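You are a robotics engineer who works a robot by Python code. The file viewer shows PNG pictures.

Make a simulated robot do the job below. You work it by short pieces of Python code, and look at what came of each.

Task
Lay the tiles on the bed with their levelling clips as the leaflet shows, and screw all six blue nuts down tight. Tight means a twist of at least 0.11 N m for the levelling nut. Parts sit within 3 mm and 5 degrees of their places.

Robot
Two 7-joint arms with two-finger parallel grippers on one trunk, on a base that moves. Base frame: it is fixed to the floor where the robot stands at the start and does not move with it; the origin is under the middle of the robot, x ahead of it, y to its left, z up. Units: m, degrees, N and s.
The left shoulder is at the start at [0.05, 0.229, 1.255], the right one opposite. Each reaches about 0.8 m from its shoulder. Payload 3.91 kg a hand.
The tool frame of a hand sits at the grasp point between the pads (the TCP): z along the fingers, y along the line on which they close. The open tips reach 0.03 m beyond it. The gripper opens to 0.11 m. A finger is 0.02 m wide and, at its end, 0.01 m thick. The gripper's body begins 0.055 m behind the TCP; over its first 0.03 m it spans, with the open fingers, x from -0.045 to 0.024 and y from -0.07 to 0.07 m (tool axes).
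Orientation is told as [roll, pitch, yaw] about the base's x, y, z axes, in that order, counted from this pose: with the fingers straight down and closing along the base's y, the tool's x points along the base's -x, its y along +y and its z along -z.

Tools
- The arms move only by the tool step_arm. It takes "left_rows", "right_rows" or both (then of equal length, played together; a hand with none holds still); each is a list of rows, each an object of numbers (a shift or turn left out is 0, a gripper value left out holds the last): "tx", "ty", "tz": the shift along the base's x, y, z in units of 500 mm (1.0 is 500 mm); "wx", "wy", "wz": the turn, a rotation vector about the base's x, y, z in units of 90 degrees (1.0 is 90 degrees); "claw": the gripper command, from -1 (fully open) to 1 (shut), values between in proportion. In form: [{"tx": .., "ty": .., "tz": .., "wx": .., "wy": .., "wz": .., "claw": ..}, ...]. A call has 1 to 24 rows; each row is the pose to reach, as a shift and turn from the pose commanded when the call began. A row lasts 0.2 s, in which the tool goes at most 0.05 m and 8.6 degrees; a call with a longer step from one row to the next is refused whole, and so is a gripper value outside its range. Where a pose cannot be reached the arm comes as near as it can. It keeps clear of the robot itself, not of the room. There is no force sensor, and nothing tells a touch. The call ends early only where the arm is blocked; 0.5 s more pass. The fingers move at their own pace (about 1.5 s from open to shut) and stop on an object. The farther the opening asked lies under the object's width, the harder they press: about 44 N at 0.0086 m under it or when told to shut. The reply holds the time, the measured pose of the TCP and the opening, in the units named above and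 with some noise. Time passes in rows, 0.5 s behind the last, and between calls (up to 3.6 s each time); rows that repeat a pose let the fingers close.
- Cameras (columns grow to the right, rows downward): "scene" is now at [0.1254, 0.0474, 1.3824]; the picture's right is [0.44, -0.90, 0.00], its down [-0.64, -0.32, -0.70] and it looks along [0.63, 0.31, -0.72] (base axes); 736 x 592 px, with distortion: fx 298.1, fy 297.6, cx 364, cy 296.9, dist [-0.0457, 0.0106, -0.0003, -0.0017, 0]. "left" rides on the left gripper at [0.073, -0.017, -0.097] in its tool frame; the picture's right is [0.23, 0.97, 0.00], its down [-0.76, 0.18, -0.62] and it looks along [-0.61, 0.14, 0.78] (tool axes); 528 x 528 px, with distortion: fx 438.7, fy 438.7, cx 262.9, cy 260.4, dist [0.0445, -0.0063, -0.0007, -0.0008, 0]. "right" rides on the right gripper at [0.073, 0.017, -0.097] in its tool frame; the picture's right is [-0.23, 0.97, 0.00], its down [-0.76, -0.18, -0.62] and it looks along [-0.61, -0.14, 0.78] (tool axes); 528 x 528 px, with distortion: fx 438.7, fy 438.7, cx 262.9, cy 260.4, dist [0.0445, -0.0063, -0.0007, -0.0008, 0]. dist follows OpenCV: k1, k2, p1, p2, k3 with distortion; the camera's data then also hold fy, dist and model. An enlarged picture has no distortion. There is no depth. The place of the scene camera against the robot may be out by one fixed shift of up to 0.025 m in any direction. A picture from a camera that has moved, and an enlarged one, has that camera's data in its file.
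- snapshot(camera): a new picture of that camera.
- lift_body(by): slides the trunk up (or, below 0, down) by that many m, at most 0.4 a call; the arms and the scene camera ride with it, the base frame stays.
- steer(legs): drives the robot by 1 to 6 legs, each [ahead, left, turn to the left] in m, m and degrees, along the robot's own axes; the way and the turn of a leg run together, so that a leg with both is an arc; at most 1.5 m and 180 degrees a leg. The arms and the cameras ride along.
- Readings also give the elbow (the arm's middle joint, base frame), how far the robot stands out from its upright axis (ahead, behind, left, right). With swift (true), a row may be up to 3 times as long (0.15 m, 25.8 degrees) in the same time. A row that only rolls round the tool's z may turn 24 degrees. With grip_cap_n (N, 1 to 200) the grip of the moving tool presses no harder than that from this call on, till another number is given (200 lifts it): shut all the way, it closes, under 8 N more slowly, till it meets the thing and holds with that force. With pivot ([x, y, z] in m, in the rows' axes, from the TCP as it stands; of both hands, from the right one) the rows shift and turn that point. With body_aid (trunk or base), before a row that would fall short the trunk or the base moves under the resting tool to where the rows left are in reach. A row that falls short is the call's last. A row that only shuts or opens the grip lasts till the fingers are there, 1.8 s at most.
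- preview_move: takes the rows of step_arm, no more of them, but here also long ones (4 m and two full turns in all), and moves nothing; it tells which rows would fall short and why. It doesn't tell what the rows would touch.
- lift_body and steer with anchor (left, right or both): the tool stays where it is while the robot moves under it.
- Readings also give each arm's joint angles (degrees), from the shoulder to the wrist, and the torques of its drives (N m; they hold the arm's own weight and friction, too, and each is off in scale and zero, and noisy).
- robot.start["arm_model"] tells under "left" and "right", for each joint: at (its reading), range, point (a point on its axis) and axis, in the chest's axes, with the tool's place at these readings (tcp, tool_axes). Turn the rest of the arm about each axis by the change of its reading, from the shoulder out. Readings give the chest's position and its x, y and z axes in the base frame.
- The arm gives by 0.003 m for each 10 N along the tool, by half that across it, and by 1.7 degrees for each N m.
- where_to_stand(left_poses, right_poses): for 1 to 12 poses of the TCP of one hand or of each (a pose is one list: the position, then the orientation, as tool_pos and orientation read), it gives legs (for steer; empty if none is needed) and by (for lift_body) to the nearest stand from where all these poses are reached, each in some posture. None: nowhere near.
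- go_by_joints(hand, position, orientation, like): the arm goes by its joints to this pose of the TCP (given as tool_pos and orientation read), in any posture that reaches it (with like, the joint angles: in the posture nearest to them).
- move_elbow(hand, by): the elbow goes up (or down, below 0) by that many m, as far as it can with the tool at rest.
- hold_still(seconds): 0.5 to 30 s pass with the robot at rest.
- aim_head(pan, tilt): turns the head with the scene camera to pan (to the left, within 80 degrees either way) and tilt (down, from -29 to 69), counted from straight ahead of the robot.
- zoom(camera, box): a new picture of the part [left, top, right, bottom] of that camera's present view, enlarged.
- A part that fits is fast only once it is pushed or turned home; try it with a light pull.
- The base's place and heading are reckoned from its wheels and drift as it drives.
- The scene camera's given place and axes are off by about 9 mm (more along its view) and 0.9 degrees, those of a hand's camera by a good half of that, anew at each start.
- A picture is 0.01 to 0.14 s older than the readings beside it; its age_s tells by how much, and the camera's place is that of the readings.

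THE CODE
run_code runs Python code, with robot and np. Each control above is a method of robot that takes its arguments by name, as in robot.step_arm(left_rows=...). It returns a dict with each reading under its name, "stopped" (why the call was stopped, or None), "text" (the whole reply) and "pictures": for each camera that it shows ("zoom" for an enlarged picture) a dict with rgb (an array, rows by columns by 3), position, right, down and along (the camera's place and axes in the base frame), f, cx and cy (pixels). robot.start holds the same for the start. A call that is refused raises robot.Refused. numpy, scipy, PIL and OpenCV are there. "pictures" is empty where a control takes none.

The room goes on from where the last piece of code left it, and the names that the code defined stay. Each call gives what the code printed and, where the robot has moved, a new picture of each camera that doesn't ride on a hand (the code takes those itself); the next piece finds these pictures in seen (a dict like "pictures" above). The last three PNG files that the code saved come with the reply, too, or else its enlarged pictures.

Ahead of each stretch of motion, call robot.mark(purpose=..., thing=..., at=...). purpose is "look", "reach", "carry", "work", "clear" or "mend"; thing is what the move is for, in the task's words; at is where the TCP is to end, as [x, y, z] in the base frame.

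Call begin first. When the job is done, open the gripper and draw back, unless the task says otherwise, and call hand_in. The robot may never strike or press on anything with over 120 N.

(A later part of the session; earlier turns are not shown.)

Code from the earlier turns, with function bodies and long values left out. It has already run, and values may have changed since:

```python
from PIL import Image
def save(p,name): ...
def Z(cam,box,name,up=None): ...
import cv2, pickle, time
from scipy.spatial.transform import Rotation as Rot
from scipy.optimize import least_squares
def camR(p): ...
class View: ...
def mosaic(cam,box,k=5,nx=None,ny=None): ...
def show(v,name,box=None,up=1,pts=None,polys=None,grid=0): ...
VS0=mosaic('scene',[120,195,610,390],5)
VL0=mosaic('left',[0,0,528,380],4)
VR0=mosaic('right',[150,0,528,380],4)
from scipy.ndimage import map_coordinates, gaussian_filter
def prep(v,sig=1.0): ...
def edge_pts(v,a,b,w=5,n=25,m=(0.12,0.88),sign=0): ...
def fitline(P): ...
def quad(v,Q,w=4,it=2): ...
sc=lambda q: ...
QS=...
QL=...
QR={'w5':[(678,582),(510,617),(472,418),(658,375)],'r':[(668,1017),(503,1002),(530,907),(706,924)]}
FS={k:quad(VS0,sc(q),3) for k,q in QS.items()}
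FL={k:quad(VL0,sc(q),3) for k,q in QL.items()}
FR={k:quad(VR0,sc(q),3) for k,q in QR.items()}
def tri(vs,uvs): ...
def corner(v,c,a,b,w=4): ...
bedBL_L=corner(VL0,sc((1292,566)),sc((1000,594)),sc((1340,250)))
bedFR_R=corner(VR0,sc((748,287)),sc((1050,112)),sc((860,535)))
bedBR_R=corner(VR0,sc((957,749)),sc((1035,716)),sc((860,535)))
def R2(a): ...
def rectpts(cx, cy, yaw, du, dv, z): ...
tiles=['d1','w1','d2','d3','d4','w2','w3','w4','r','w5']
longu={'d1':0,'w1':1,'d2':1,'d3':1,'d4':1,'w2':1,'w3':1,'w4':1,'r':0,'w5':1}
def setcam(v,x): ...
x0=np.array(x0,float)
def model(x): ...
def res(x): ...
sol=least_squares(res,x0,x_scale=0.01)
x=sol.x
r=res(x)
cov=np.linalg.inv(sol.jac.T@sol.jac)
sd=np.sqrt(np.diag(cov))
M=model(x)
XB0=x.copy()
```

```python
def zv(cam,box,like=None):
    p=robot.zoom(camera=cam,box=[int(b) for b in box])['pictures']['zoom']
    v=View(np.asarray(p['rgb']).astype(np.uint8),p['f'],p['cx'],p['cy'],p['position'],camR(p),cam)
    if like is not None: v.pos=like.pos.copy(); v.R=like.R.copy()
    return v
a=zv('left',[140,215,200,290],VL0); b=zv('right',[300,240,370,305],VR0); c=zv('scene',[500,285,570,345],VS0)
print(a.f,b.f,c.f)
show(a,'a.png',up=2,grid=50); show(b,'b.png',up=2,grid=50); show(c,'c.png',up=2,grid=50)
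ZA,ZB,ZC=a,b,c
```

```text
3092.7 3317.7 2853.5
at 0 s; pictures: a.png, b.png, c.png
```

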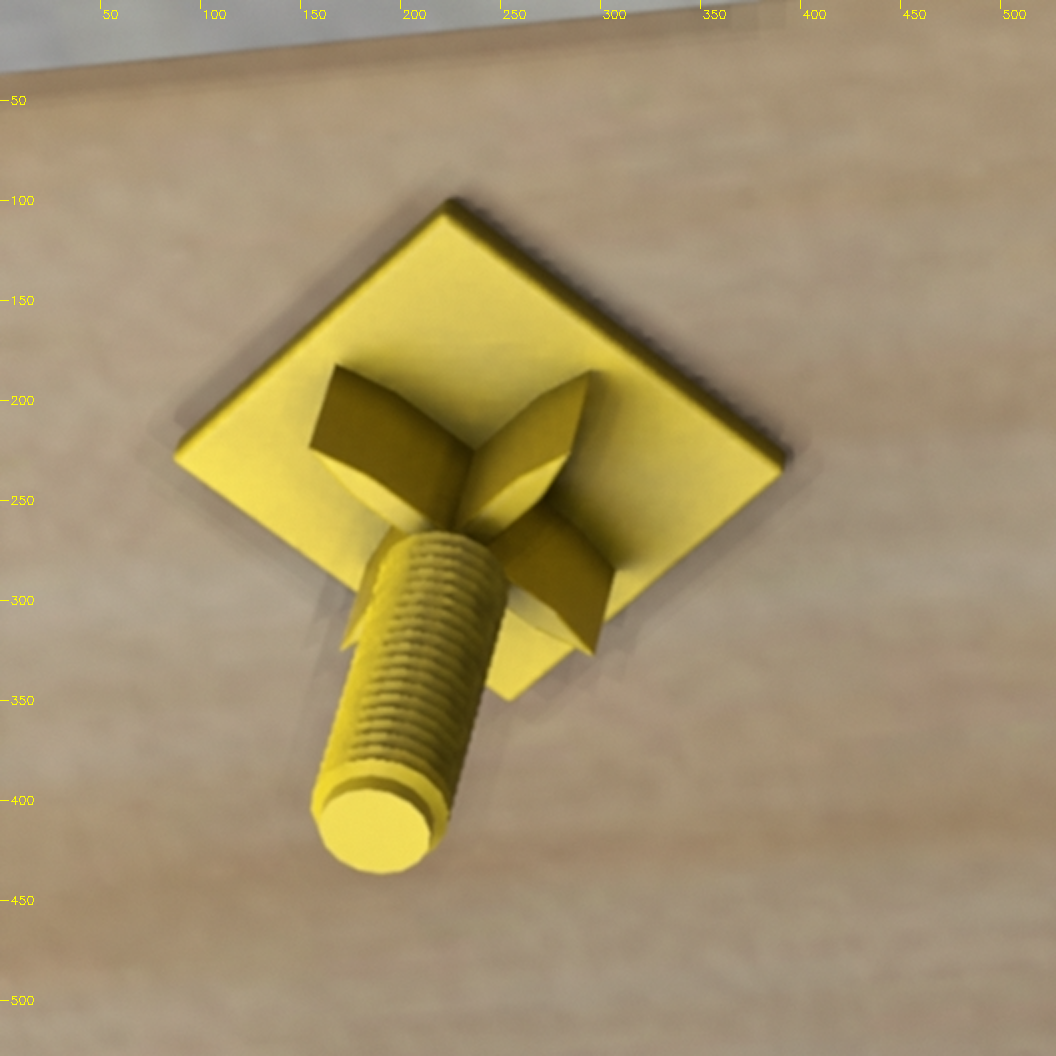

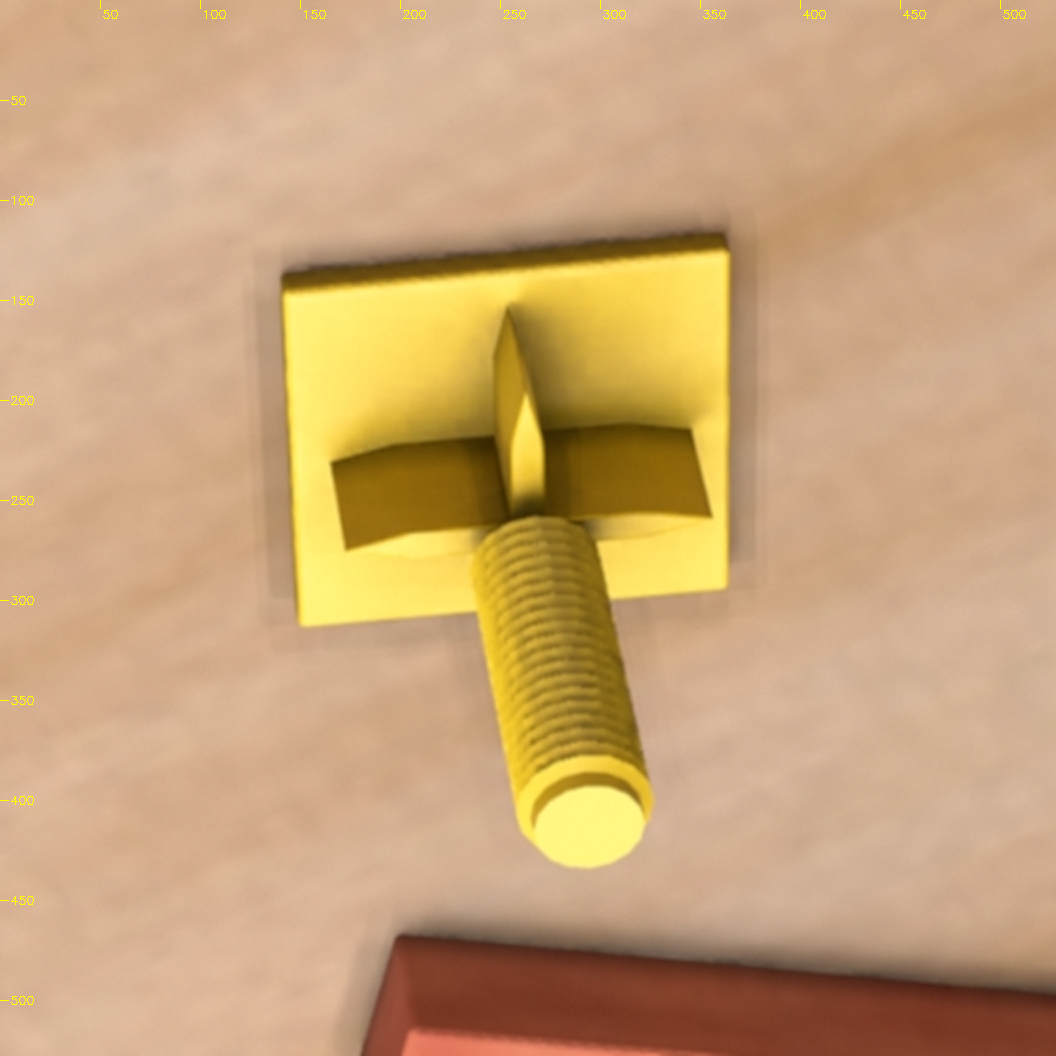

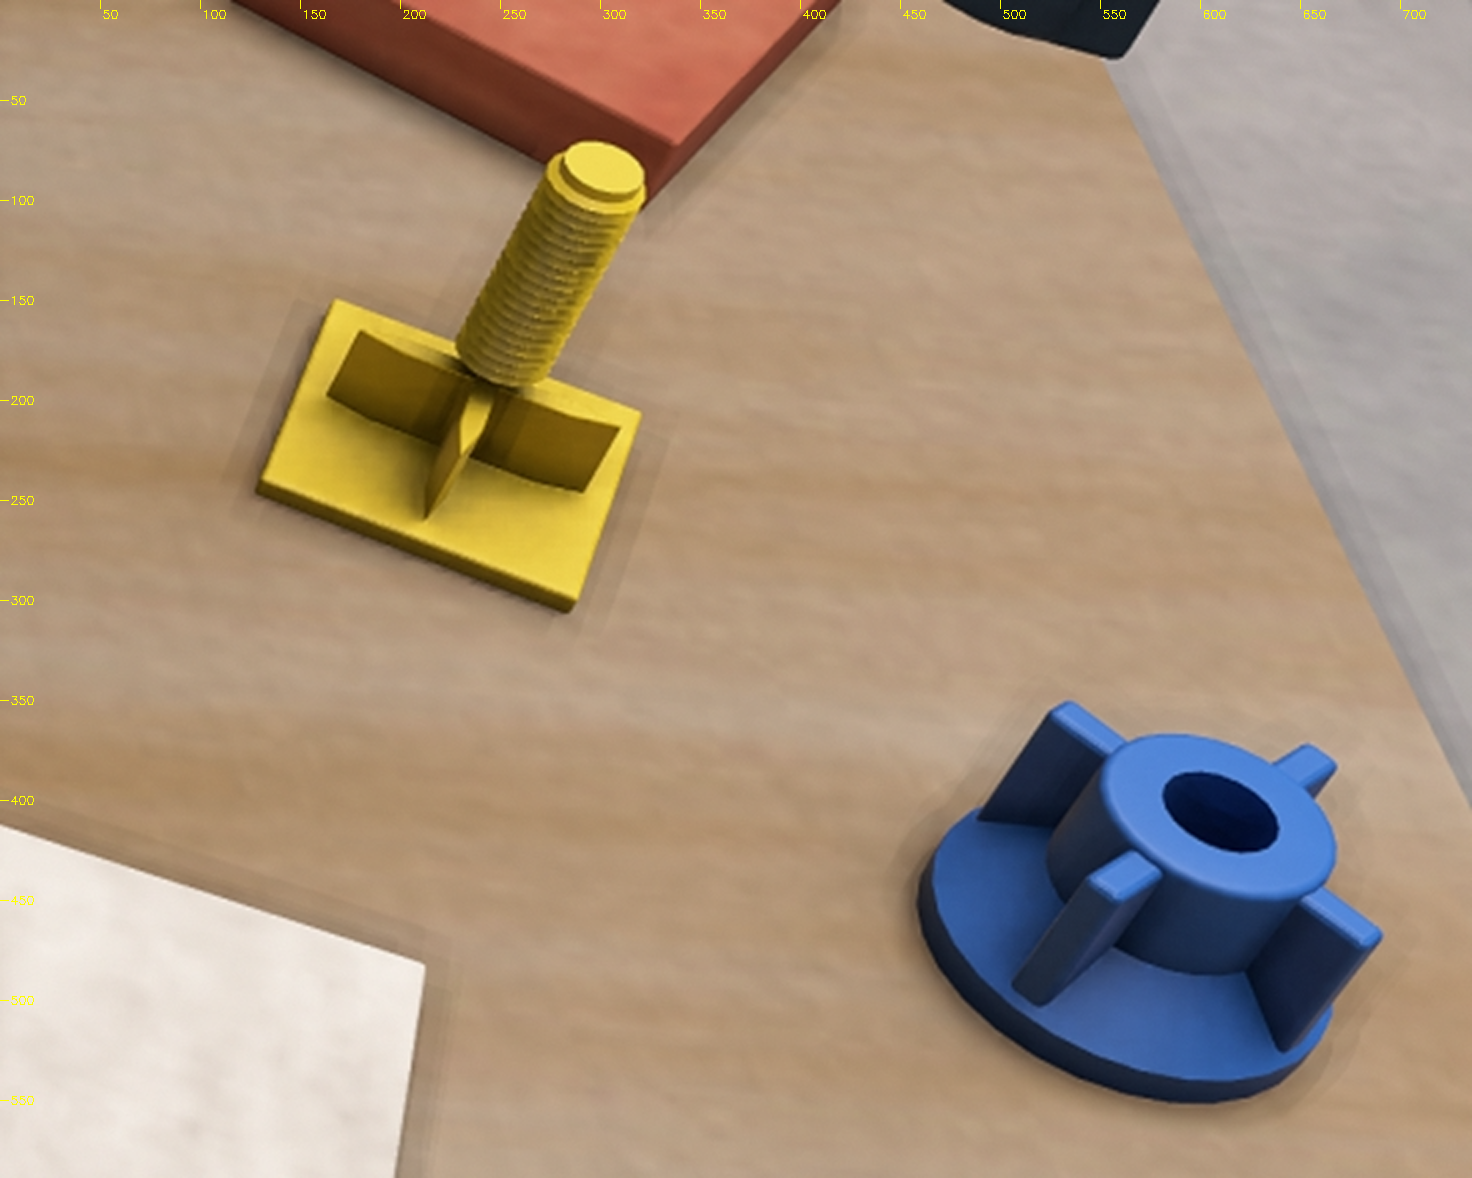

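```python
h=lambda q:(np.array(q,float)+0.5)/2-0.5
pairs={'BL':((335,299),(728,587)),'BR':((641,412),(301,627)),'FR':((577,600),(285,292)),'FL':((260,478),(728,250)),'FLb':((257,492),(724,233)),'FRb':((571,613),(283,273)),
'rl':((361,331),(711,517)),'rr':((619,427),(346,549)),'rlb':((327,395),(692,429)),'rrb':((584,492),(332,463)),'top':((604,167),(589,827))}
T={k:tri([ZC,ZB],[h(a),h(b)]) for k,(a,b) in pairs.items()}
for k in T: print(k,T[k])
d=lambda a,b:np.linalg.norm(T[a][0]-T[b][0])
print(d('BL','BR'),d('BR','FR'),d('FR','FL'),d('FL','BL'),d('rl','rr'))
def vz(v,uv,xy):  # height on the vertical through xy
    d=v.ray(uv); t=((np.array(xy)-v.pos[:2])@d[:2])/(d[:2]@d[:2]); return (v.pos+t*d)
c=np.mean([T[k][0] for k in('BL','BR','FR','FL')],0); print(c)
for n,q in(('top',(604,167)),('shoulder',(596,180)),('stembot',(501,352))): print(n,vz(ZC,h(q),c[:2]))
dist=np.linalg.norm(T['top'][0]-ZB.pos); zc=(T['top'][0]-ZB.pos)@ZB.R[:,2]
print('top dia',111/2/ZB.f*zc,'stem dia',138/2/ZB.f*zc, 'rib th',32/2/ZB.f*((T['rl'][0]-ZB.pos)@ZB.R[:,2]))
# nut
nt=tri([ZC,VR0],[h((1221,812)),sc((349,772))]); print('nut top',nt)
zt=nt[0][2]
for n,qs in (('hole',[(1163,795),(1279,830)]),('hub',[(1101,780),(1336,850)]),('wings',[(1060,705),(1375,942)]),('wings2',[(1103,890),(1322,754)])):
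    P=ZC.onz(h(qs),zt); print(n,np.linalg.norm(P[0]-P[1]))
tab=T['FLb'][0][2]
P=ZC.onz(h([(918,905),(960,995),(1060,1070),(1200,1103),(1290,1080),(1330,1035)]),tab); print(np.linalg.norm(P[:,:2]-nt[0][:2],axis=1))
for q in [(1190,1080),(1050,1040)]:
    print([ (z,round(np.linalg.norm(ZC.onz(h(q),tab+z)[:2]-nt[0][:2]),4)) for z in (0.003,0.004,0.005,0.006)])
print('hub foot',[ (z,round(np.linalg.norm(ZC.onz(h((1180,972)),tab+z)[:2]-nt[0][:2]),4)) for z in (0.008,0.01,0.012,0.014)])
bx,by,ba,bz=XB0[18:22]
toB=lambda P:(np.asarray(P)[...,:2]-[bx,by])@R2(ba)
print('bed bottom',vz(VS0,sc((1324,638)),M['bed'][2][:2]))
for n,q in dict(boardFL=(51,537),boardFR=(1831,706),boardBR=(1575,180),boardBL=(410,114)).items(): print(n,toB(VS0.onz(sc(q),tab)))
for n,q in dict(f1=(300,607),f2=(1500,713)).items(): print(n,toB(VS0.onz(sc(q),tab-0.008)))
print('leaflet foot',toB(VS0.onz(sc([(868,128),(1396,157)]),tab-0.008)))
print('robot',toB([0,0]))
```

```text
BL (array([ 0.6976, -0.0357,  0.8956]), np.float64(0.00017667083154407074))
BR (array([ 0.6942, -0.0693,  0.8952]), np.float64(0.00016296330203213231))
FR (array([ 0.66  , -0.0652,  0.8957]), np.float64(0.00017224649814989758))
FL (array([ 0.6645, -0.0316,  0.895 ]), np.float64(2.150621111114691e-05))
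FLb (array([ 0.6637, -0.0317,  0.8937]), np.float64(0.00016947951056316905))
FRb (array([ 0.6591, -0.0651,  0.8943]), np.float64(0.00020364221967857603))
rl (array([ 0.6805, -0.0366,  0.9066]), np.float64(0.00016993137909126742))
rr (array([ 0.6773, -0.0642,  0.9065]), np.float64(7.693638647174013e-05))
rlb (array([ 0.6804, -0.0365,  0.8961]), np.float64(0.0001829544529757989))
rrb (array([ 0.6772, -0.0643,  0.896 ]), np.float64(0.0002188161671201481))
top (array([ 0.6787, -0.0503,  0.9402]), np.float64(0.0001410147840530269))
0.03381281985355966 0.03445193479643084 0.03394498443849467 0.03337544484591839 0.027784442022089177
[ 0.6791 -0.0504  0.8954]
top [ 0.679  -0.0505  0.9397]
shoulder [ 0.6791 -0.0504  0.9377]
stembot [ 0.6791 -0.0503  0.9105]
top dia 0.008074476383403043 stem dia 0.010038538206392974 rib th 0.0024505303942468086
nut top (array([ 0.6342, -0.1212,  0.917 ]), np.float64(0.00010770023613389346))
hole 0.01072073474143982
hub 0.021712530199064762
wings 0.03573165344319874
wings2 0.035332071853978006
[0.0193 0.0198 0.0201 0.0197 0.0196 0.0203]
[(0.003, np.float64(0.0191)), (0.004, np.float64(0.02)), (0.005, np.float64(0.0208)), (0.006, np.float64(0.0217))]
[(0.003, np.float64(0.0201)), (0.004, np.float64(0.0212)), (0.005, np.float64(0.0222)), (0.006, np.float64(0.0233))]
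hub foot [(0.008, np.float64(0.009)), (0.01, np.float64(0.0108)), (0.012, np.float64(0.0128)), (0.014, np.float64(0.0148))]
bed bottom [0.4924 0.031  0.8934]
boardFL [-0.1124  0.4572]
boardFR [-0.1122 -0.4603]
boardBR [ 0.3298 -0.4627]
boardBL [0.3289 0.4583]
f1 [-0.1357  0.3031]
f2 [-0.1287 -0.3074]
leaflet foot [[ 0.3596  0.0813]
 [ 0.3606 -0.3391]]
robot [-0.5747 -0.0905]
at 0 s; pictures: none, as the robot has not moved
```

```python
TAB=0.8935
CQ={'c1':[(388,159),(427,141),(442,159),(400,170)],}
cliptop={'c1':(395,105),'c2':(374,153),'c3':(1018,241),'c4':(1220,264),'c5':(1566,388),'c6':(1378,144)}
nuttop={'n1':(1024,195),'n2':(1244,189),'n3':(1356,217),'n4':(1348,268),'n5':(1378,351),'n6':(1688,514)}
POS={}
for k,q in cliptop.items(): POS[k]=VS0.onz(sc(q),TAB+0.0463)[:2]
for k,q in nuttop.items(): POS[k]=VS0.onz(sc(q),TAB+0.0235)[:2]
for j,k in enumerate(tiles): POS[k]=XB0[30+3*j:32+3*j]
for k in POS: print(k,POS[k],toB(POS[k]), round(np.degrees(XB0[32+3*tiles.index(k)]-ba),1) if k in tiles else '')
def q(**kw):
    r=robot.where_to_stand(**kw); print(r['text'])
q(right_poses=[[*POS['w4'],0.925,0,0,19]])
q(right_poses=[[*POS['w3'],0.925,0,0,19]])
q(left_poses=[[*POS['w2'],0.925,0,0,19]])
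q(left_poses=[[*POS['c1'],0.95,0,0,19]])
q(left_poses=[[*POS['c1'],0.95,0,0,19]],right_poses=[[*POS['w4'],0.925,0,0,19]])
q(left_poses=[[*POS['c1'],0.95,0,-25,19]],right_poses=[[*POS['w4'],0.925,0,-25,19]])
q(left_poses=[[bx,by,0.95,0,0,19]],right_poses=[[bx,by,0.95,0,0,19]])
```

```text
c1 [0.6212 0.7673] [0.2675 0.4247] 
c2 [0.5657 0.7315] [0.2032 0.4094] 
c3 [0.6695 0.2769] [ 0.1488 -0.0536] 
c4 [0.7024 0.1536] [ 0.1386 -0.1808] 
c5 [ 0.6778 -0.0499] [ 0.0473 -0.3643] 
c6 [0.8841 0.0915] [ 0.2891 -0.3002] 
n1 [0.7488 0.3056] [ 0.2332 -0.0532] 
n2 [0.8231 0.1673] [ 0.257  -0.2084] 
n3 [0.8235 0.0888] [ 0.231  -0.2824] 
n4 [0.7644 0.0819] [ 0.173  -0.2692] 
n5 [0.6913 0.0487] [ 0.0931 -0.276 ] 
n6 [ 0.6335 -0.1212] [-0.0183 -0.4167] 
d1 [0.4597 0.6613] [0.0798 0.3788] 29.6
w1 [0.3743 0.5841] [-0.0265  0.3346] 39.0
d2 [0.6105 0.6478] [0.2174 0.3156] 18.2
d3 [0.6766 0.5469] [0.2459 0.1984] 38.6
d4 [0.6313 0.4219] [0.1614 0.0958] 30.8
w2 [0.7602 0.4211] [0.2826 0.0519] -13.8
w3 [0.7952 0.2363] [ 0.2537 -0.134 ] -9.1
w4 [0.9088 0.0172] [ 0.2874 -0.3785] -1.8
r [ 0.7722 -0.0422] [ 0.1389 -0.3887] -40.0
w5 [ 0.5528 -0.0244] [-0.0619 -0.2985] -19.5
legs: [[0.225, -0.225, 0.0], [0.0, 0.0, 90.0]]
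by: -0.1
legs: [[0.15, -0.075, 0.0], [0.0, 0.0, 90.0]]
by: -0.1
legs: [[0.075, 0.15, 0.0], [0.0, 0.0, -60.0]]
by: -0.1
legs: [[0.0, 0.375, 0.0], [0.0, 0.0, -30.0]]
by: -0.1
legs: None
by: None
legs: None
by: None
legs: [[0.075, 0.15, 0.0], [0.0, 0.0, 15.0]]
by: 0.0
at 0 s; pictures: scene
```

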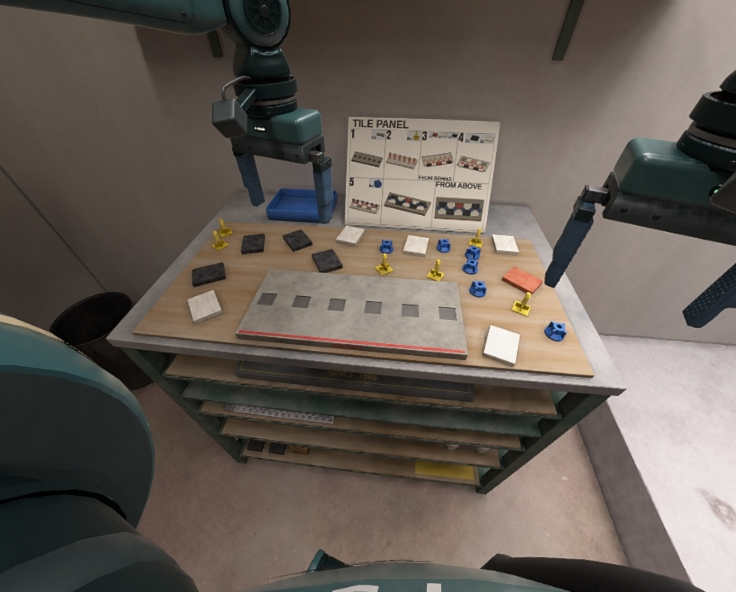

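```python
a=zv('scene',[150,400,736,592],VS0); show(a,'a.png',up=2,grid=50); ZF=a
AM=robot.start['arm_model']
class Arm:
    def __init__(s,m):
        s.at=np.array(m['at']); s.rng=np.array(m['range']); s.pt=np.array(m['point']); s.ax=np.array(m['axis']); s.ax/=np.linalg.norm(s.ax,axis=1)[:,None]
        s.tcp=np.array(m['tcp']); u,_,vt=np.linalg.svd(np.array(m['tool_axes']).T); s.R=u@vt
    def fk(s,q,full=False):
        R=np.eye(3); t=np.zeros(3); P=[];A=[]
        for i in range(7):
            P.append(R@s.pt[i]+t); A.append(R@s.ax[i])
            Ri=Rot.from_rotvec(s.ax[i]*np.radians(q[i]-s.at[i])).as_matrix()
            t=R@(s.pt[i]-Ri@s.pt[i])+t; R=R@Ri
        if full: return R@s.tcp+t,R@s.R,np.array(P),np.array(A)
        return R@s.tcp+t,R@s.R
ARM={h_:Arm(AM[h_]) for h_ in('left','right')}
A=ARM['left']
for e in (2,10,20,30,40,60,100):
    q_=A.at.copy(); q_[3]=e; p,R,P,_=A.fk(q_,True); print(e,np.linalg.norm(P[5]-P[1]),np.linalg.norm(P[5]-p))
def qq(**kw):
    r=robot.where_to_stand(**kw); L=r.get('legs')
    if L: 
        print(r['text'].replace('\n',' '),'-> bed',toB(L[0][:2]))
    else: print(r['text'].replace('\n',' '))
fromB=lambda u,v:np.array([bx,by])+R2(ba)@[u,v]
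for u in (0.10,0.14,0.17,0.20,0.23,0.26):
    print(u,end=' '); qq(left_poses=[[*fromB(u,0.23),0.95,0,0,19]],right_poses=[[*fromB(u,-0.23),0.95,0,0,19]])
```

```text
2 0.6106705774463234 0.19000002631578752
10 0.6112265193737525 0.1900000263157876
20 0.6077360425627727 0.1900000263157876
30 0.5996215830267149 0.19000002631578772
40 0.5869449486425328 0.1900000263157876
60 0.5483254402747805 0.1900000263157876
100 0.42280753069375054 0.1900000263157876
0.1 legs: [[0.075, 0.15, 0.0], [0.0, 0.0, 15.0]] by: -0.1 -> bed [-0.4538  0.0258]
0.14 legs: [[0.075, 0.15, 0.0], [0.0, 0.0, 15.0]] by: -0.1 -> bed [-0.4538  0.0258]
0.17 legs: None by: None
0.2 legs: None by: None
0.23 legs: None by: None
0.26 legs: None by: None
at 0 s; pictures: scene, a.png
```

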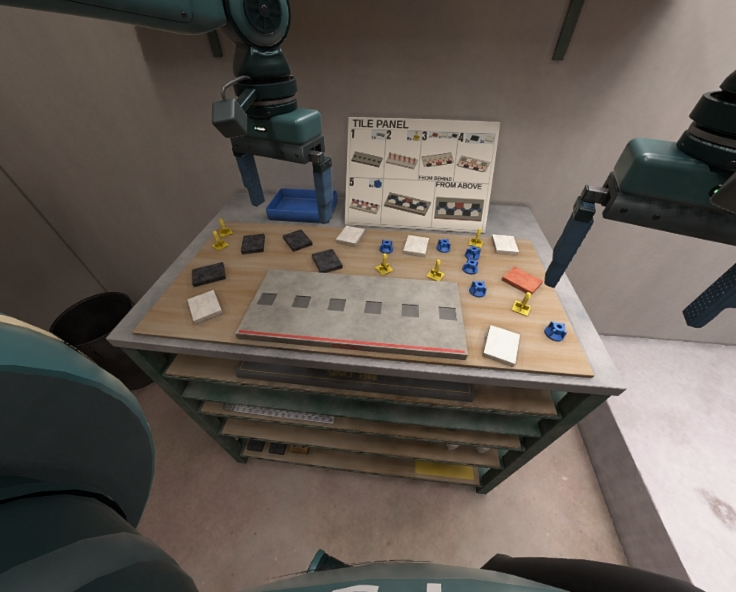

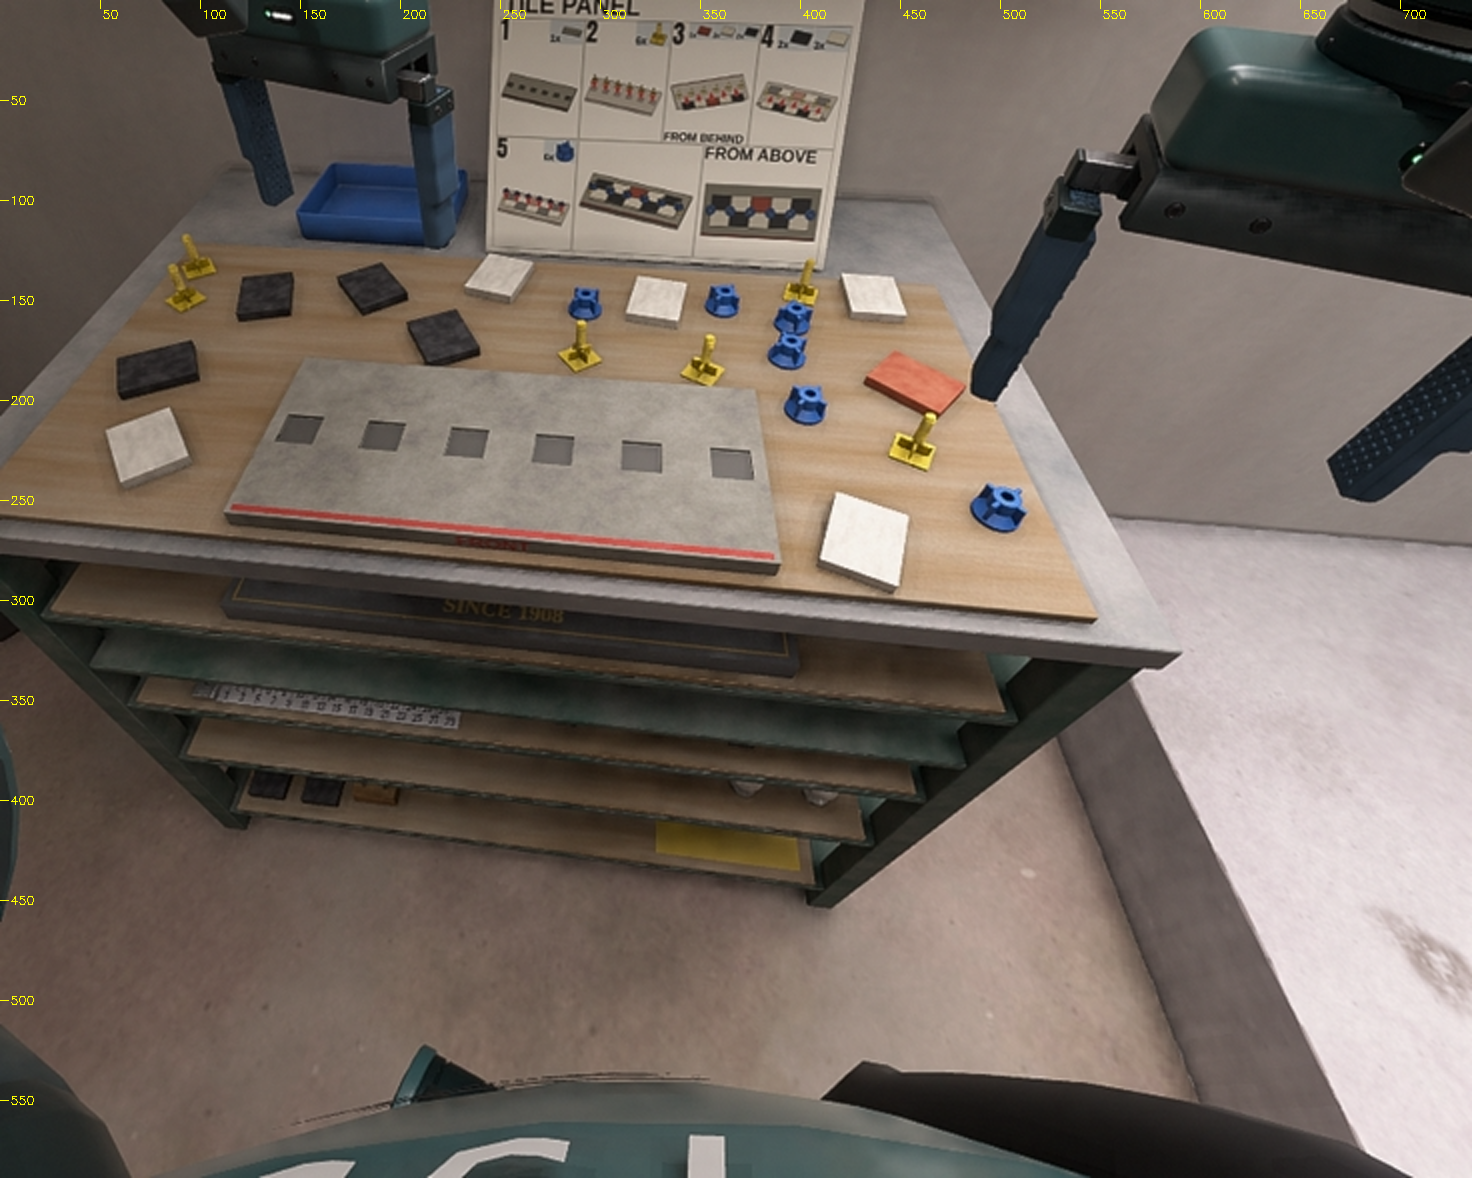

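```python
for n,q_ in dict(legR=(830,907),legL=(240,828),e1=(560,1080),e2=(700,1078),e3=(820,1098),tri=(425,1047),blk=(863,1062),blk2=(1200,1090),e4=(300,1135),curb1=(1190,1080),curb2=(1060,745)).items():
    print(n,[ (z,ZF.onz(h(q_),z)[:2]) for z in (0,0.3)],toB(ZF.onz(h(q_),0)))
print(toB(ZF.onz(h((1181,653)),TAB-0.008)))
# probe the room that where_to_stand asks for
for v in (-0.3,-0.15,0,0.15,0.3):
  for u in (0.15,0.16):
    print(u,v,end=' '); qq(left_poses=[[*fromB(u,0.23+v),0.95,0,0,19]],right_poses=[[*fromB(u,-0.23+v),0.95,0,0,19]])
```

```text
legR [(0, array([ 0.5721, -0.2468])), (0.3, array([ 0.4757, -0.1794]))] [-0.1182 -0.5146]
legL [(0, array([0.237, 0.699])), (0.3, array([0.2136, 0.5604]))] [-0.1174  0.4889]
e1 [(0, array([0.1897, 0.0606])), (0.3, array([0.1766, 0.0611]))] [-0.3757 -0.0969]
e2 [(0, array([ 0.2798, -0.1175])), (0.3, array([ 0.2471, -0.0782]))] [-0.3503 -0.2948]
e3 [(0, array([ 0.3342, -0.2743])), (0.3, array([ 0.2896, -0.2009]))] [-0.3517 -0.4609]
tri [(0, array([0.1347, 0.2524])), (0.3, array([0.1336, 0.2111]))] [-0.3633  0.1022]
blk [(0, array([ 0.4   , -0.3227])), (0.3, array([ 0.3411, -0.2387]))] [-0.3058 -0.5285]
blk2 [(0, array([ 0.5785, -0.7511])), (0.3, array([ 0.4806, -0.5738]))] [-0.281  -0.9919]
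e4 [(0, array([-0.0186,  0.3575])), (0.3, array([0.0137, 0.2933]))] [-0.4726  0.2526]
curb1 [(0, array([ 0.5845, -0.7401])), (0.3, array([ 0.4854, -0.5651]))] [-0.2716 -0.9835]
curb2 [(0, array([ 1.0247, -0.5875])), (0.3, array([ 0.8296, -0.4458]))] [ 0.1943 -0.987 ]
[-0.1291 -0.5142]
0.15 -0.3 legs: [[0.225, -0.225, 0.0], [0.0, 0.0, 15.0]] by: -0.1 -> bed [-0.438  -0.3778]
0.16 -0.3 legs: [[0.225, -0.225, 0.0], [0.0, 0.0, 15.0]] by: -0.1 -> bed [-0.438  -0.3778]
0.15 -0.15 legs: [[0.15, -0.075, 0.0], [0.0, 0.0, 15.0]] by: -0.1 -> bed [-0.4585 -0.2114]
0.16 -0.15 legs: None by: None
0.15 0 legs: [[0.075, 0.15, 0.0], [0.0, 0.0, 15.0]] by: -0.1 -> bed [-0.4538  0.0258]
0.16 0 legs: None by: None
0.15 0.15 legs: [[0.0, 0.375, 0.0], [0.0, 0.0, 15.0]] by: -0.1 -> bed [-0.4492  0.2629]
0.16 0.15 legs: None by: None
0.15 0.3 legs: [[0.0, 0.375, 0.0], [0.0, 0.0, 15.0]] by: -0.1 -> bed [-0.4492  0.2629]
0.16 0.3 legs: [[0.0, 0.375, 0.0], [0.0, 0.0, 15.0]] by: -0.1 -> bed [-0.4492  0.2629]
at 0 s; pictures: scene
```

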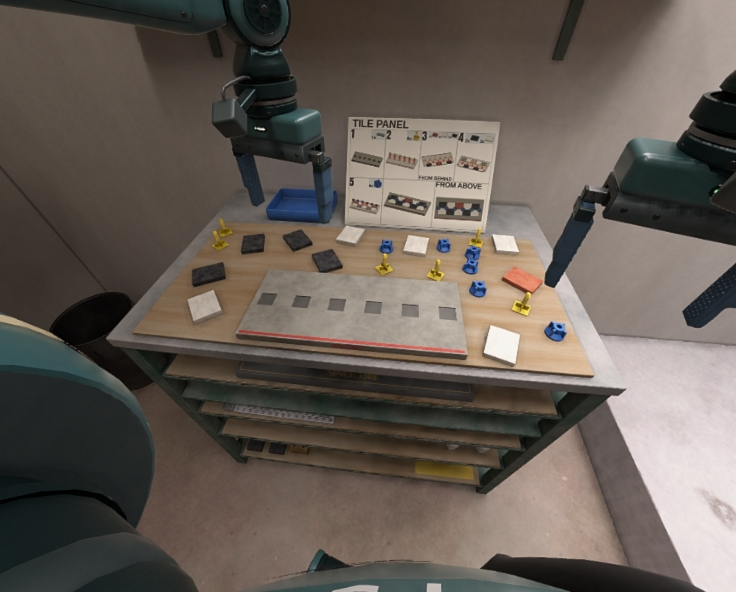

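```python
R00=np.diag([-1.,1,-1])
def Rori(o): return Rot.from_euler('xyz',o,degrees=True).as_matrix()@R00
def oriR(R): return Rot.from_matrix(R@R00.T).as_euler('xyz',degrees=True)
def ik(A,p,R,q0,it=100,wn=0.0):
    q=np.array(q0,float); mid=A.rng.mean(1); half=(A.rng[:,1]-A.rng[:,0])/2
    for k in range(it):
        pp,RR,P,Ax=A.fk(q,True); e=np.r_[p-pp,0.2*Rot.from_matrix(R@RR.T).as_rotvec()]
        if np.linalg.norm(e)<1e-5 and (wn==0 or k>it-20): break
        J=np.vstack([np.cross(Ax,pp-P).T,0.2*Ax.T]); Jp=J.T@np.linalg.inv(J@J.T+1e-5*np.eye(6))
        dq=Jp@e
        if wn and k<it-20: dq+=(np.eye(7)-Jp@J)@(-wn*((q-mid)/half)**5*np.array([1,1,1,0,1,1,0]))
        dq*=min(1,0.25/max(np.abs(dq).max(),1e-9)); q=np.clip(q+np.degrees(dq),A.rng[:,0],A.rng[:,1])
    pp,RR,P,Ax=A.fk(q,True)
    return q,np.linalg.norm(p-pp),P[3]
US=-0.36
tests={'left':[('P1',0,.196,.95,0,0),('P3',0,.039,.95,0,0),('c1',.2675,.4247,.95,-12,18),('c2',.2032,.4094,.95,0,18),('c3',.149,-.054,.95,0,-20),('w2',.2826,.052,.925,-14,-14),('d3',.246,.198,.925,0,39),('b1',.045,.157,.942,0,90),('b1',.045,.157,.942,0,-90),('f2',-.1,.078,.942,0,0),('w1',-.0265,.3346,.925,0,-51),('n',0,.118,.96,0,0)],
'right':[('P6',0,-.196,.95,0,0),('P3',0,.039,.95,0,0),('P1',0,.196,.95,0,40),('c6',.289,-.3,.95,-10,0),('w4',.2874,-.3785,.925,-14,-2),('w3',.2537,-.134,.925,0,81),('w3',.2537,-.134,.925,0,-99),('n1',.233,-.053,.935,0,0),('b3',.045,0,.942,0,90),('b3',.045,0,.942,0,-90),('f4',-.1,-.078,.942,0,0),('w5',-.062,-.2985,.925,0,70),('n6',-.018,-.417,.935,0,0)]}
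for zs in (1.255,1.17):
  for hd in tests:
    A=ARM[hd]
    for n,u,v,z,pit,yw in tests[hd]:
        q_,e,el=ik(A,np.array([u-US,v,z-zs]),Rori([0,pit,yw]),A.at,120,0.3)
        print(zs,hd,n,yw,np.round(q_).astype(int),round(e*1000,1),np.round(el+[US,0,zs],2))
```

```text
1.255 left P1 0 [-65 144  35 122  88 -46  77] 0.0 [-0.07  0.4   1.35]
1.255 left P3 0 [-66 147  54 116  89 -54  95] 132.3 [-0.06  0.38  1.35]
1.255 left c1 18 [-66 147  21  50 145 -44  14] 129.6 [-0.06  0.39  1.35]
1.255 left c2 18 [-66 147  19  59 145 -52  15] 76.7 [-0.06  0.39  1.34]
1.255 left c3 -20 [-66 147  58  86 104 -57  55] 278.2 [-0.06  0.38  1.36]
1.255 left w2 -14 [-66 147  48  70 104 -42  43] 285.8 [-0.06  0.39  1.35]
1.255 left d3 39 [-66 147  40  63 127 -53  67] 193.9 [-0.06  0.39  1.35]
1.255 left b1 90 [-66 147  41 111  95 -47 163] 45.3 [-0.06  0.39  1.35]
1.255 left b1 -90 [-66 147  41 111  95 -47 -17] 45.2 [-0.06  0.39  1.35]
1.255 left f2 0 [-66 147  50 135  72 -55 117] 101.6 [-0.06  0.39  1.35]
1.255 left w1 -51 [-54 125  12 121  83 -40   4] 0.0 [-0.15  0.48  1.34]
1.255 left n 0 [-66 147  47 119  89 -52  86] 51.1 [-0.06  0.39  1.35]
1.255 right P6 0 [  74   54  -95  122 -108   80 -110] 0.0 [-0.12 -0.47  1.2 ]
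1.255 right P3 0 [  83    8 -104   99 -100   77  -87] 0.0 [-0.   -0.25  1.21]
1.255 right P1 40 [  77  -21  -99   64  -99   81 -133] 0.0 [-0.04 -0.1   1.19]
1.255 right c6 0 [  78   28  -89   43  -96   69 -164] 0.0 [-0.03 -0.36  1.2 ]
1.255 right w4 -2 [  74   33  -86   38  -96   62 -172] 0.0 [-0.05 -0.38  1.18]
1.255 right w3 81 [  78   10  -97   39  -91   76 -172] 0.1 [-0.01 -0.26  1.19]
1.255 right w3 -99 [ 77  10 -93  39 -94  77 -51] 0.0 [-0.01 -0.26  1.18]
1.255 right n1 0 [  78    3  -94   41  -94   78 -141] 0.0 [-0.01 -0.22  1.19]
1.255 right b3 90 [  90   12 -113   95  -92   67 -172] 0.0 [-0.   -0.27  1.25]
1.255 right b3 -90 [  81   14 -102   95 -100   77   -7] 0.0 [-0.01 -0.29  1.2 ]
1.255 right f4 0 [  78   30 -107  132 -114   80  -75] 0.0 [-0.04 -0.37  1.19]
1.255 right w5 70 [  82   76 -114  130 -113   68 -172] 0.0 [-0.22 -0.53  1.23]
1.255 right n6 0 [  47   85  -70  113 -102   70 -151] 0.0 [-0.27 -0.54  1.23]
1.17 left P1 0 [-53 139  40 126 101 -56  69] 0.0 [-0.11  0.42  1.3 ]
1.17 left P3 0 [-66 147  65 116  99 -66  90] 81.1 [-0.06  0.38  1.27]
1.17 left c1 18 [-66 147  28  50 136 -55  17] 48.5 [-0.06  0.39  1.26]
1.17 left c2 18 [-66 141  33  61 129 -66  23] 8.4 [-0.08  0.42  1.26]
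1.17 left c3 -20 [-66 147  66  84 108 -67  52] 239.7 [-0.06  0.38  1.27]
1.17 left w2 -14 [-66 147  56  69 106 -53  39] 236.7 [-0.06  0.38  1.27]
1.17 left d3 39 [-66 147  47  63 123 -65  68] 135.9 [-0.06  0.39  1.27]
1.17 left b1 90 [-61 147  47 114 104 -58 158] 0.0 [-0.07  0.39  1.29]
1.17 left b1 -90 [-61 147  47 114 104 -58 -22] 0.0 [-0.07  0.39  1.29]
1.17 left f2 0 [-66 147  63 138  90 -64 108] 41.5 [-0.06  0.38  1.27]
1.17 left w1 -51 [-34 116  12 127  93 -58  -4] 0.0 [-0.22  0.51  1.27]
1.17 left n 0 [-64 147  57 122 100 -64  81] 1.9 [-0.06  0.38  1.28]
1.17 right P6 0 [  91   55  -97  126  -94   85 -109] 0.0 [-0.12 -0.47  1.17]
1.17 right P3 0 [  96    9 -102  103  -86   78  -86] 0.0 [-0.   -0.26  1.2 ]
1.17 right P1 40 [  91  -21  -97   68  -86   83 -131] 0.0 [-0.03 -0.1   1.17]
1.17 right c6 0 [  87   31  -91   49  -93   77 -162] 0.0 [-0.04 -0.37  1.16]
1.17 right w4 -2 [  83   38  -88   48  -95   71 -168] 0.0 [-0.06 -0.41  1.14]
1.17 right w3 81 [  86   14  -94   48  -90   84 -172] 0.1 [-0.01 -0.28  1.15]
1.17 right w3 -99 [ 87  14 -96  48 -88  83 -47] 0.0 [-0.   -0.28  1.15]
1.17 right n1 0 [  88    6  -97   48  -87   84 -137] 0.0 [ 0.   -0.24  1.16]
1.17 right b3 90 [  92   15  -99  100  -89   81 -172] 0.0 [-0.01 -0.29  1.18]
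1.17 right b3 -90 [  94   15 -102  100  -88   79   -6] 0.0 [-0.01 -0.29  1.19]
1.17 right f4 0 [  95   30 -104  137  -95   79  -73] 0.0 [-0.03 -0.36  1.19]
1.17 right w5 70 [  79   82  -91  137 -100   83 -172] 0.0 [-0.25 -0.53  1.16]
1.17 right n6 0 [  57   90  -66  118  -94   82 -152] 0.0 [-0.29 -0.54  1.17]
at 0 s; pictures: none, as the robot has not moved
```

```python
A=ARM['left']; zs=1.255
for seed in ([90,30,-100,100,100,-80,0],[90,30,100,100,100,-80,0],[90,30,-100,100,-100,80,0]):
    print('seed',seed)
    for n,u,v,z,pit,yw in tests['left']:
        q_,e,el=ik(A,np.array([u-US,v,z-zs]),Rori([0,pit,yw]),seed,120,0.3)
        print(zs,n,yw,np.round(q_).astype(int),round(e*1000,1),np.round(el+[US,0,zs],2))
```

```text
seed [90, 30, -100, 100, 100, -80, 0]
1.255 P1 0 [ 70  54 -91 122  71 -82  69] 0.0 [-0.12  0.47  1.19]
1.255 P3 0 [ 78  23 -99 110  75 -81  89] 0.0 [-0.02  0.33  1.19]
1.255 c1 18 [ 70  38 -69  43  69 -73  21] 0.0 [-0.07  0.41  1.17]
1.255 c2 18 [ 72  46 -79  57  81 -81  28] 0.0 [-0.09  0.44  1.19]
1.255 c3 -20 [ 76  -2 -90  59  78 -83  42] 0.0 [-0.01  0.2   1.18]
1.255 w2 -14 [ 70   1 -75  37  62 -70  22] 0.0 [-0.02  0.22  1.16]
1.255 d3 39 [ 72  20 -81  48  76 -81  66] 0.0 [-0.03  0.32  1.17]
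1.255 b1 90 [ 73  43 -92 110  73 -81 159] 0.0 [-0.08  0.43  1.18]
1.255 b1 -90 [ 73  43 -92 110  73 -81 -21] 0.0 [-0.08  0.43  1.18]
1.255 f2 0 [  74   31 -103  132   65  -84  104] 0.0 [-0.05  0.37  1.17]
1.255 w1 -51 [ 48  77 -72 121  70 -75  -5] 0.0 [-0.24  0.53  1.2 ]
1.255 n 0 [ 77  39 -96 119  74 -82  81] 0.0 [-0.06  0.41  1.2 ]
seed [90, 30, 100, 100, 100, -80, 0]
1.255 P1 0 [145  -7 147 142 130  -4  67] 278.7 [-0.12  0.2   1.5 ]
1.255 P3 0 [170 -23 147 144 160  -5  65] 461.9 [-0.24  0.12  1.54]
1.255 c1 18 [110  15 147  52 164 -49   2] 239.6 [-0.03  0.32  1.34]
1.255 c2 18 [117  15 147  65 164 -54   1] 243.5 [-0.04  0.32  1.37]
1.255 c3 -20 [170 -23 147 144 164 -37  54] 597.9 [-0.24  0.12  1.54]
1.255 w2 -14 [131 -23 147  82 164 -42  10] 446.5 [-0.08  0.12  1.43]
1.255 d3 39 [114 -11 147  61 164 -59  44] 302.9 [-0.02  0.18  1.37]
1.255 b1 90 [149 -12 147 141 150  -7 149] 340.5 [-0.14  0.17  1.51]
1.255 b1 -90 [149 -12 147 141 149  -7 -30] 340.7 [-0.14  0.17  1.51]
1.255 f2 0 [170 -23 147 144 143  -3  63] 437.8 [-0.24  0.12  1.54]
1.255 w1 -51 [132  18 147 127 123  -4 -14] 161.9 [-0.08  0.33  1.44]
1.255 n 0 [161 -15 147 144 132  -3  78] 362.8 [-0.2   0.16  1.54]
seed [90, 30, -100, 100, -100, 80, 0]
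1.255 P1 0 [  74   54  -95  122 -108   80 -110] 0.0 [-0.12  0.47  1.2 ]
1.255 P3 0 [  82   23 -103  110 -103   77  -90] 0.0 [-0.02  0.33  1.21]
1.255 c1 18 [  77   39  -88   43  -97   67 -157] 0.0 [-0.06  0.41  1.2 ]
1.255 c2 18 [  77   47  -90   57  -92   78 -152] 0.0 [-0.09  0.44  1.2 ]
1.255 c3 -20 [  80   -2  -98   59  -94   79 -138] 0.0 [-0.01  0.2   1.2 ]
1.255 w2 -14 [  76    2  -93   37 -102   64 -156] 0.0 [-0.01  0.22  1.18]
1.255 d3 39 [  77   20  -93   48  -94   76 -113] 0.0 [-0.02  0.32  1.19]
1.255 b1 90 [  77   43  -98  110 -105   78  -20] 0.0 [-0.08  0.42  1.2 ]
1.255 b1 -90 [  77   43  -98  110 -105   78  160] 0.0 [-0.08  0.42  1.2 ]
1.255 f2 0 [  78   30 -107  132 -114   80  -75] 0.0 [-0.04  0.37  1.19]
1.255 w1 -51 [  70   78  -97  121 -108   70 -172] 0.0 [-0.23  0.53  1.22]
1.255 n 0 [  81   39 -100  119 -104   79  -98] 0.0 [-0.06  0.41  1.21]
at 0 s; pictures: none, as the robot has not moved
```

```python
qt,e,el=ik(A,np.array([0.15-US,0.395,1.08-zs]),Rori([0,0,18]),[72,46,-85,70,85,-81,28],60,0); print(qt,e)
for t in np.linspace(0,1,11):
    q_=A.at+(qt-A.at)*t; p,R,P,_=A.fk(q_,True); print(round(t,1),np.round(p+[US,0,zs],3),np.round(oriR(R)),np.round(P[3]+[US,0,zs],2))
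robot.mark(purpose='look',thing='the bed and the floor in front of the bench',at=[0.4378,0.332,1.1846])
r=robot.aim_head(pan=0,tilt=56); print(r['text'])
print({k:v for k,v in r['pictures'].get('scene',{}).items() if k!='rgb'})
```

```text
[ 85.4188  59.398  -80.5196  81.1987  86.8438 -95.1061  39.4681] 1.246332780174453e-08
0.0 [0.078 0.332 1.184] [ 0. -0.  0.] [-0.19  0.46  1.42]
0.1 [0.066 0.408 1.198] [-0. -3. 11.] [-0.23  0.49  1.41]
0.2 [0.045 0.468 1.194] [-3. -5. 21.] [-0.27  0.51  1.39]
0.3 [0.026 0.509 1.174] [-6. -4. 28.] [-0.3   0.52  1.35]
0.4 [0.015 0.529 1.142] [-9. -2. 33.] [-0.31  0.53  1.31]
0.5 [0.018 0.529 1.108] [-12.   1.  35.] [-0.3   0.54  1.28]
0.6 [0.033 0.512 1.077] [-13.   4.  34.] [-0.28  0.54  1.25]
0.7 [0.058 0.485 1.057] [-13.   5.  31.] [-0.25  0.53  1.22]
0.8 [0.088 0.452 1.05 ] [-11.   5.  27.] [-0.21  0.52  1.22]
0.9 [0.119 0.421 1.057] [-7.  3. 22.] [-0.17  0.51  1.22]
1.0 [0.15  0.395 1.08 ] [ 0. -0. 18.] [-0.14  0.49  1.24]
time_s: 1.3
left_tool_pos: [0.4378, 0.332, 1.1846]
left_orientation: [0.0, 0.0, 0.1]
left_width: 0.1099
left_joint angles: [-31.4, 129.3, 32.3, 101.1, 121.6, -79.1, 29.4]
left_joint torques: [9.12, 5.67, 5.54, -3.1, 0.02, -0.09, 0.01]
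left_elbow: [0.1703, 0.4643, 1.4209]
right_tool_pos: [0.4099, -0.0724, 1.2042]
right_orientation: [0.0, 0.0, -0.1]
right_width: 0.1101
right_joint angles: [127.1, 25.1, -109.7, 101.6, -57.7, 82.1, -111.6]
right_joint torques: [11.07, 0.77, 5.2, -2.17, 0.22, 0.0, 0.18]
right_elbow: [0.2843, -0.3404, 1.4245]
trunk travel left (down, up): [-0.475, 0.028]
robot x, y, heading: [0.0011, 0.003, -0.1]
stands out: [0.484, 0.295, 0.536, 0.408]
chest position: [0.0008, -0.001, 1.255]
chest axes: [[1.0, 0.0, 0.0], [0.0, 1.0, 0.0], [0.0, 0.0, 1.0]]
head pan, tilt: [-0.1, 56.1]
{}
at 1 s; pictures: scene
```

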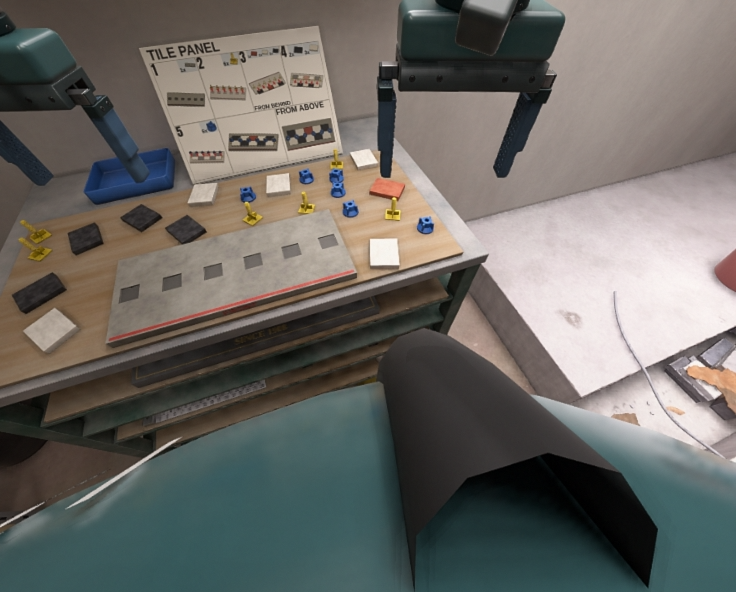

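```python
p=robot.snapshot(camera='scene')['pictures']['scene']; print({k:v for k,v in p.items() if k!='rgb'})
for c in ('left','right'):
    p=robot.snapshot(camera=c)['pictures'][c]; print({k:v for k,v in p.items() if k in('position','right','down','along')})
VS1=mosaic('scene',[0,130,490,400],5); show(VS1,'a.png',up=0.7,grid=100)
```

```text
{'position': array([ 0.1214, -0.0001,  1.3643]), 'right': array([-0.0012, -1.    ,  0.    ]), 'down': array([-0.8296,  0.001 , -0.5583]), 'along': array([ 0.5583, -0.0007, -0.8296]), 'f': 298.1, 'cx': 364.0, 'cy': 296.9, 'fy': 297.6, 'dist': array([-0.0457,  0.0106, -0.0003, -0.0017,  0.    ]), 'model': 'radial', 'age_s': 0.04}
{'position': array([0.3654, 0.3144, 1.2816]), 'right': array([-0.2283,  0.9735,  0.0011]), 'down': array([0.7618, 0.1779, 0.6228]), 'along': array([ 0.6062,  0.143 , -0.7824])}
{'position': array([ 0.3372, -0.054 ,  1.3004]), 'right': array([ 0.2304,  0.9731, -0.001 ]), 'down': array([ 0.7603, -0.1793,  0.6243]), 'along': array([ 0.6074, -0.1445, -0.7812])}
at 1 s; pictures: a.png
```

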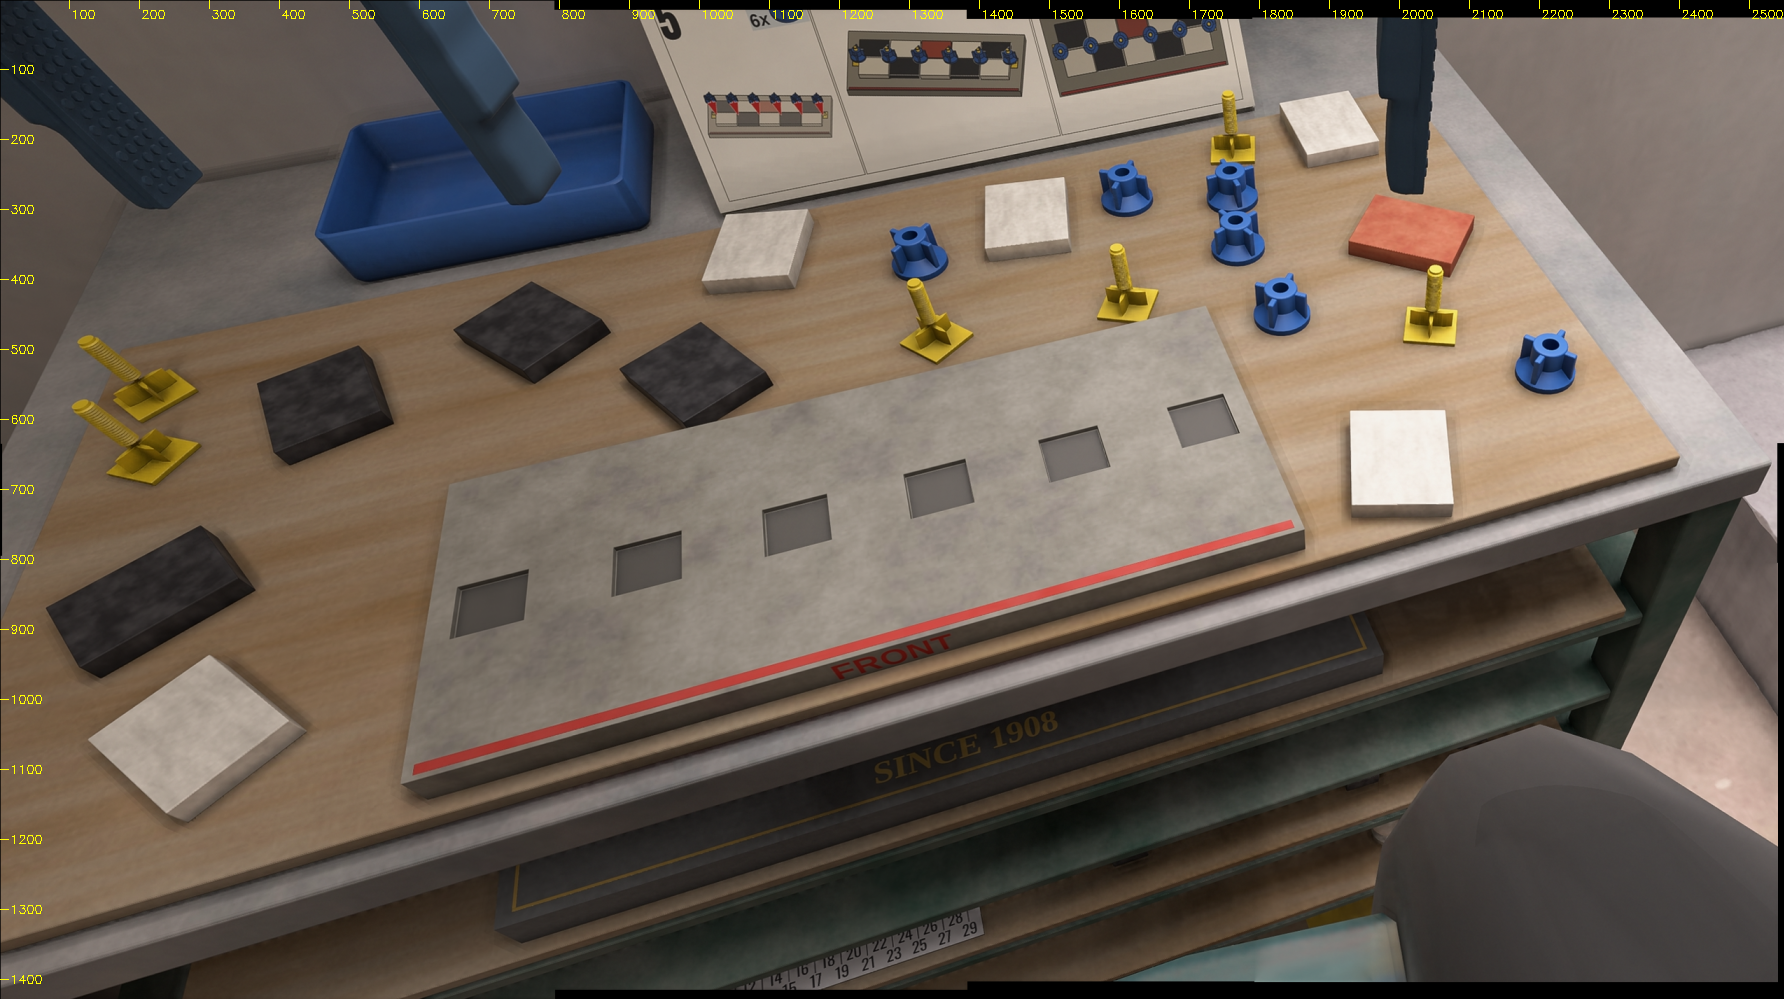

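```python
robot.mark(purpose='look',thing='the bed and the floor in front of the bench',at=[0.4378,0.332,1.1846])
r=robot.aim_head(pan=0,tilt=42); print(r['head pan, tilt'],r['time_s'])
p=robot.snapshot(camera='scene')['pictures']['scene']; print({k:v for k,v in p.items() if k!='rgb'})
ZF=zv('scene',[150,330,580,592]); ZF.pos=ZF.pos0+XB0[:3]; ZF.R=Rot.from_rotvec(XB0[3:6]).as_matrix()@ZF.R0
polys=[]
for rad,z in ((0.2,0.2),(0.295,0.2)):
    a=np.radians(np.linspace(-75,75,40)); polys.append(ZF.proj(np.c_[rad*np.cos(a),rad*np.sin(a),np.full(40,z)]))
show(ZF,'a.png',up=2,pts=np.concatenate(polys))
```

```text
[-0.1, 42.1] 2.5
{'position': array([ 0.1409, -0.0001,  1.3892]), 'right': array([-0.0013, -1.    ,  0.    ]), 'down': array([-0.6705,  0.0009, -0.7419]), 'along': array([ 0.7419, -0.001 , -0.6705]), 'f': 298.1, 'cx': 364.0, 'cy': 296.9, 'fy': 297.6, 'dist': array([-0.0457,  0.0106, -0.0003, -0.0017,  0.    ]), 'model': 'radial', 'age_s': 0.039}
at 2 s; pictures: scene, a.png
```

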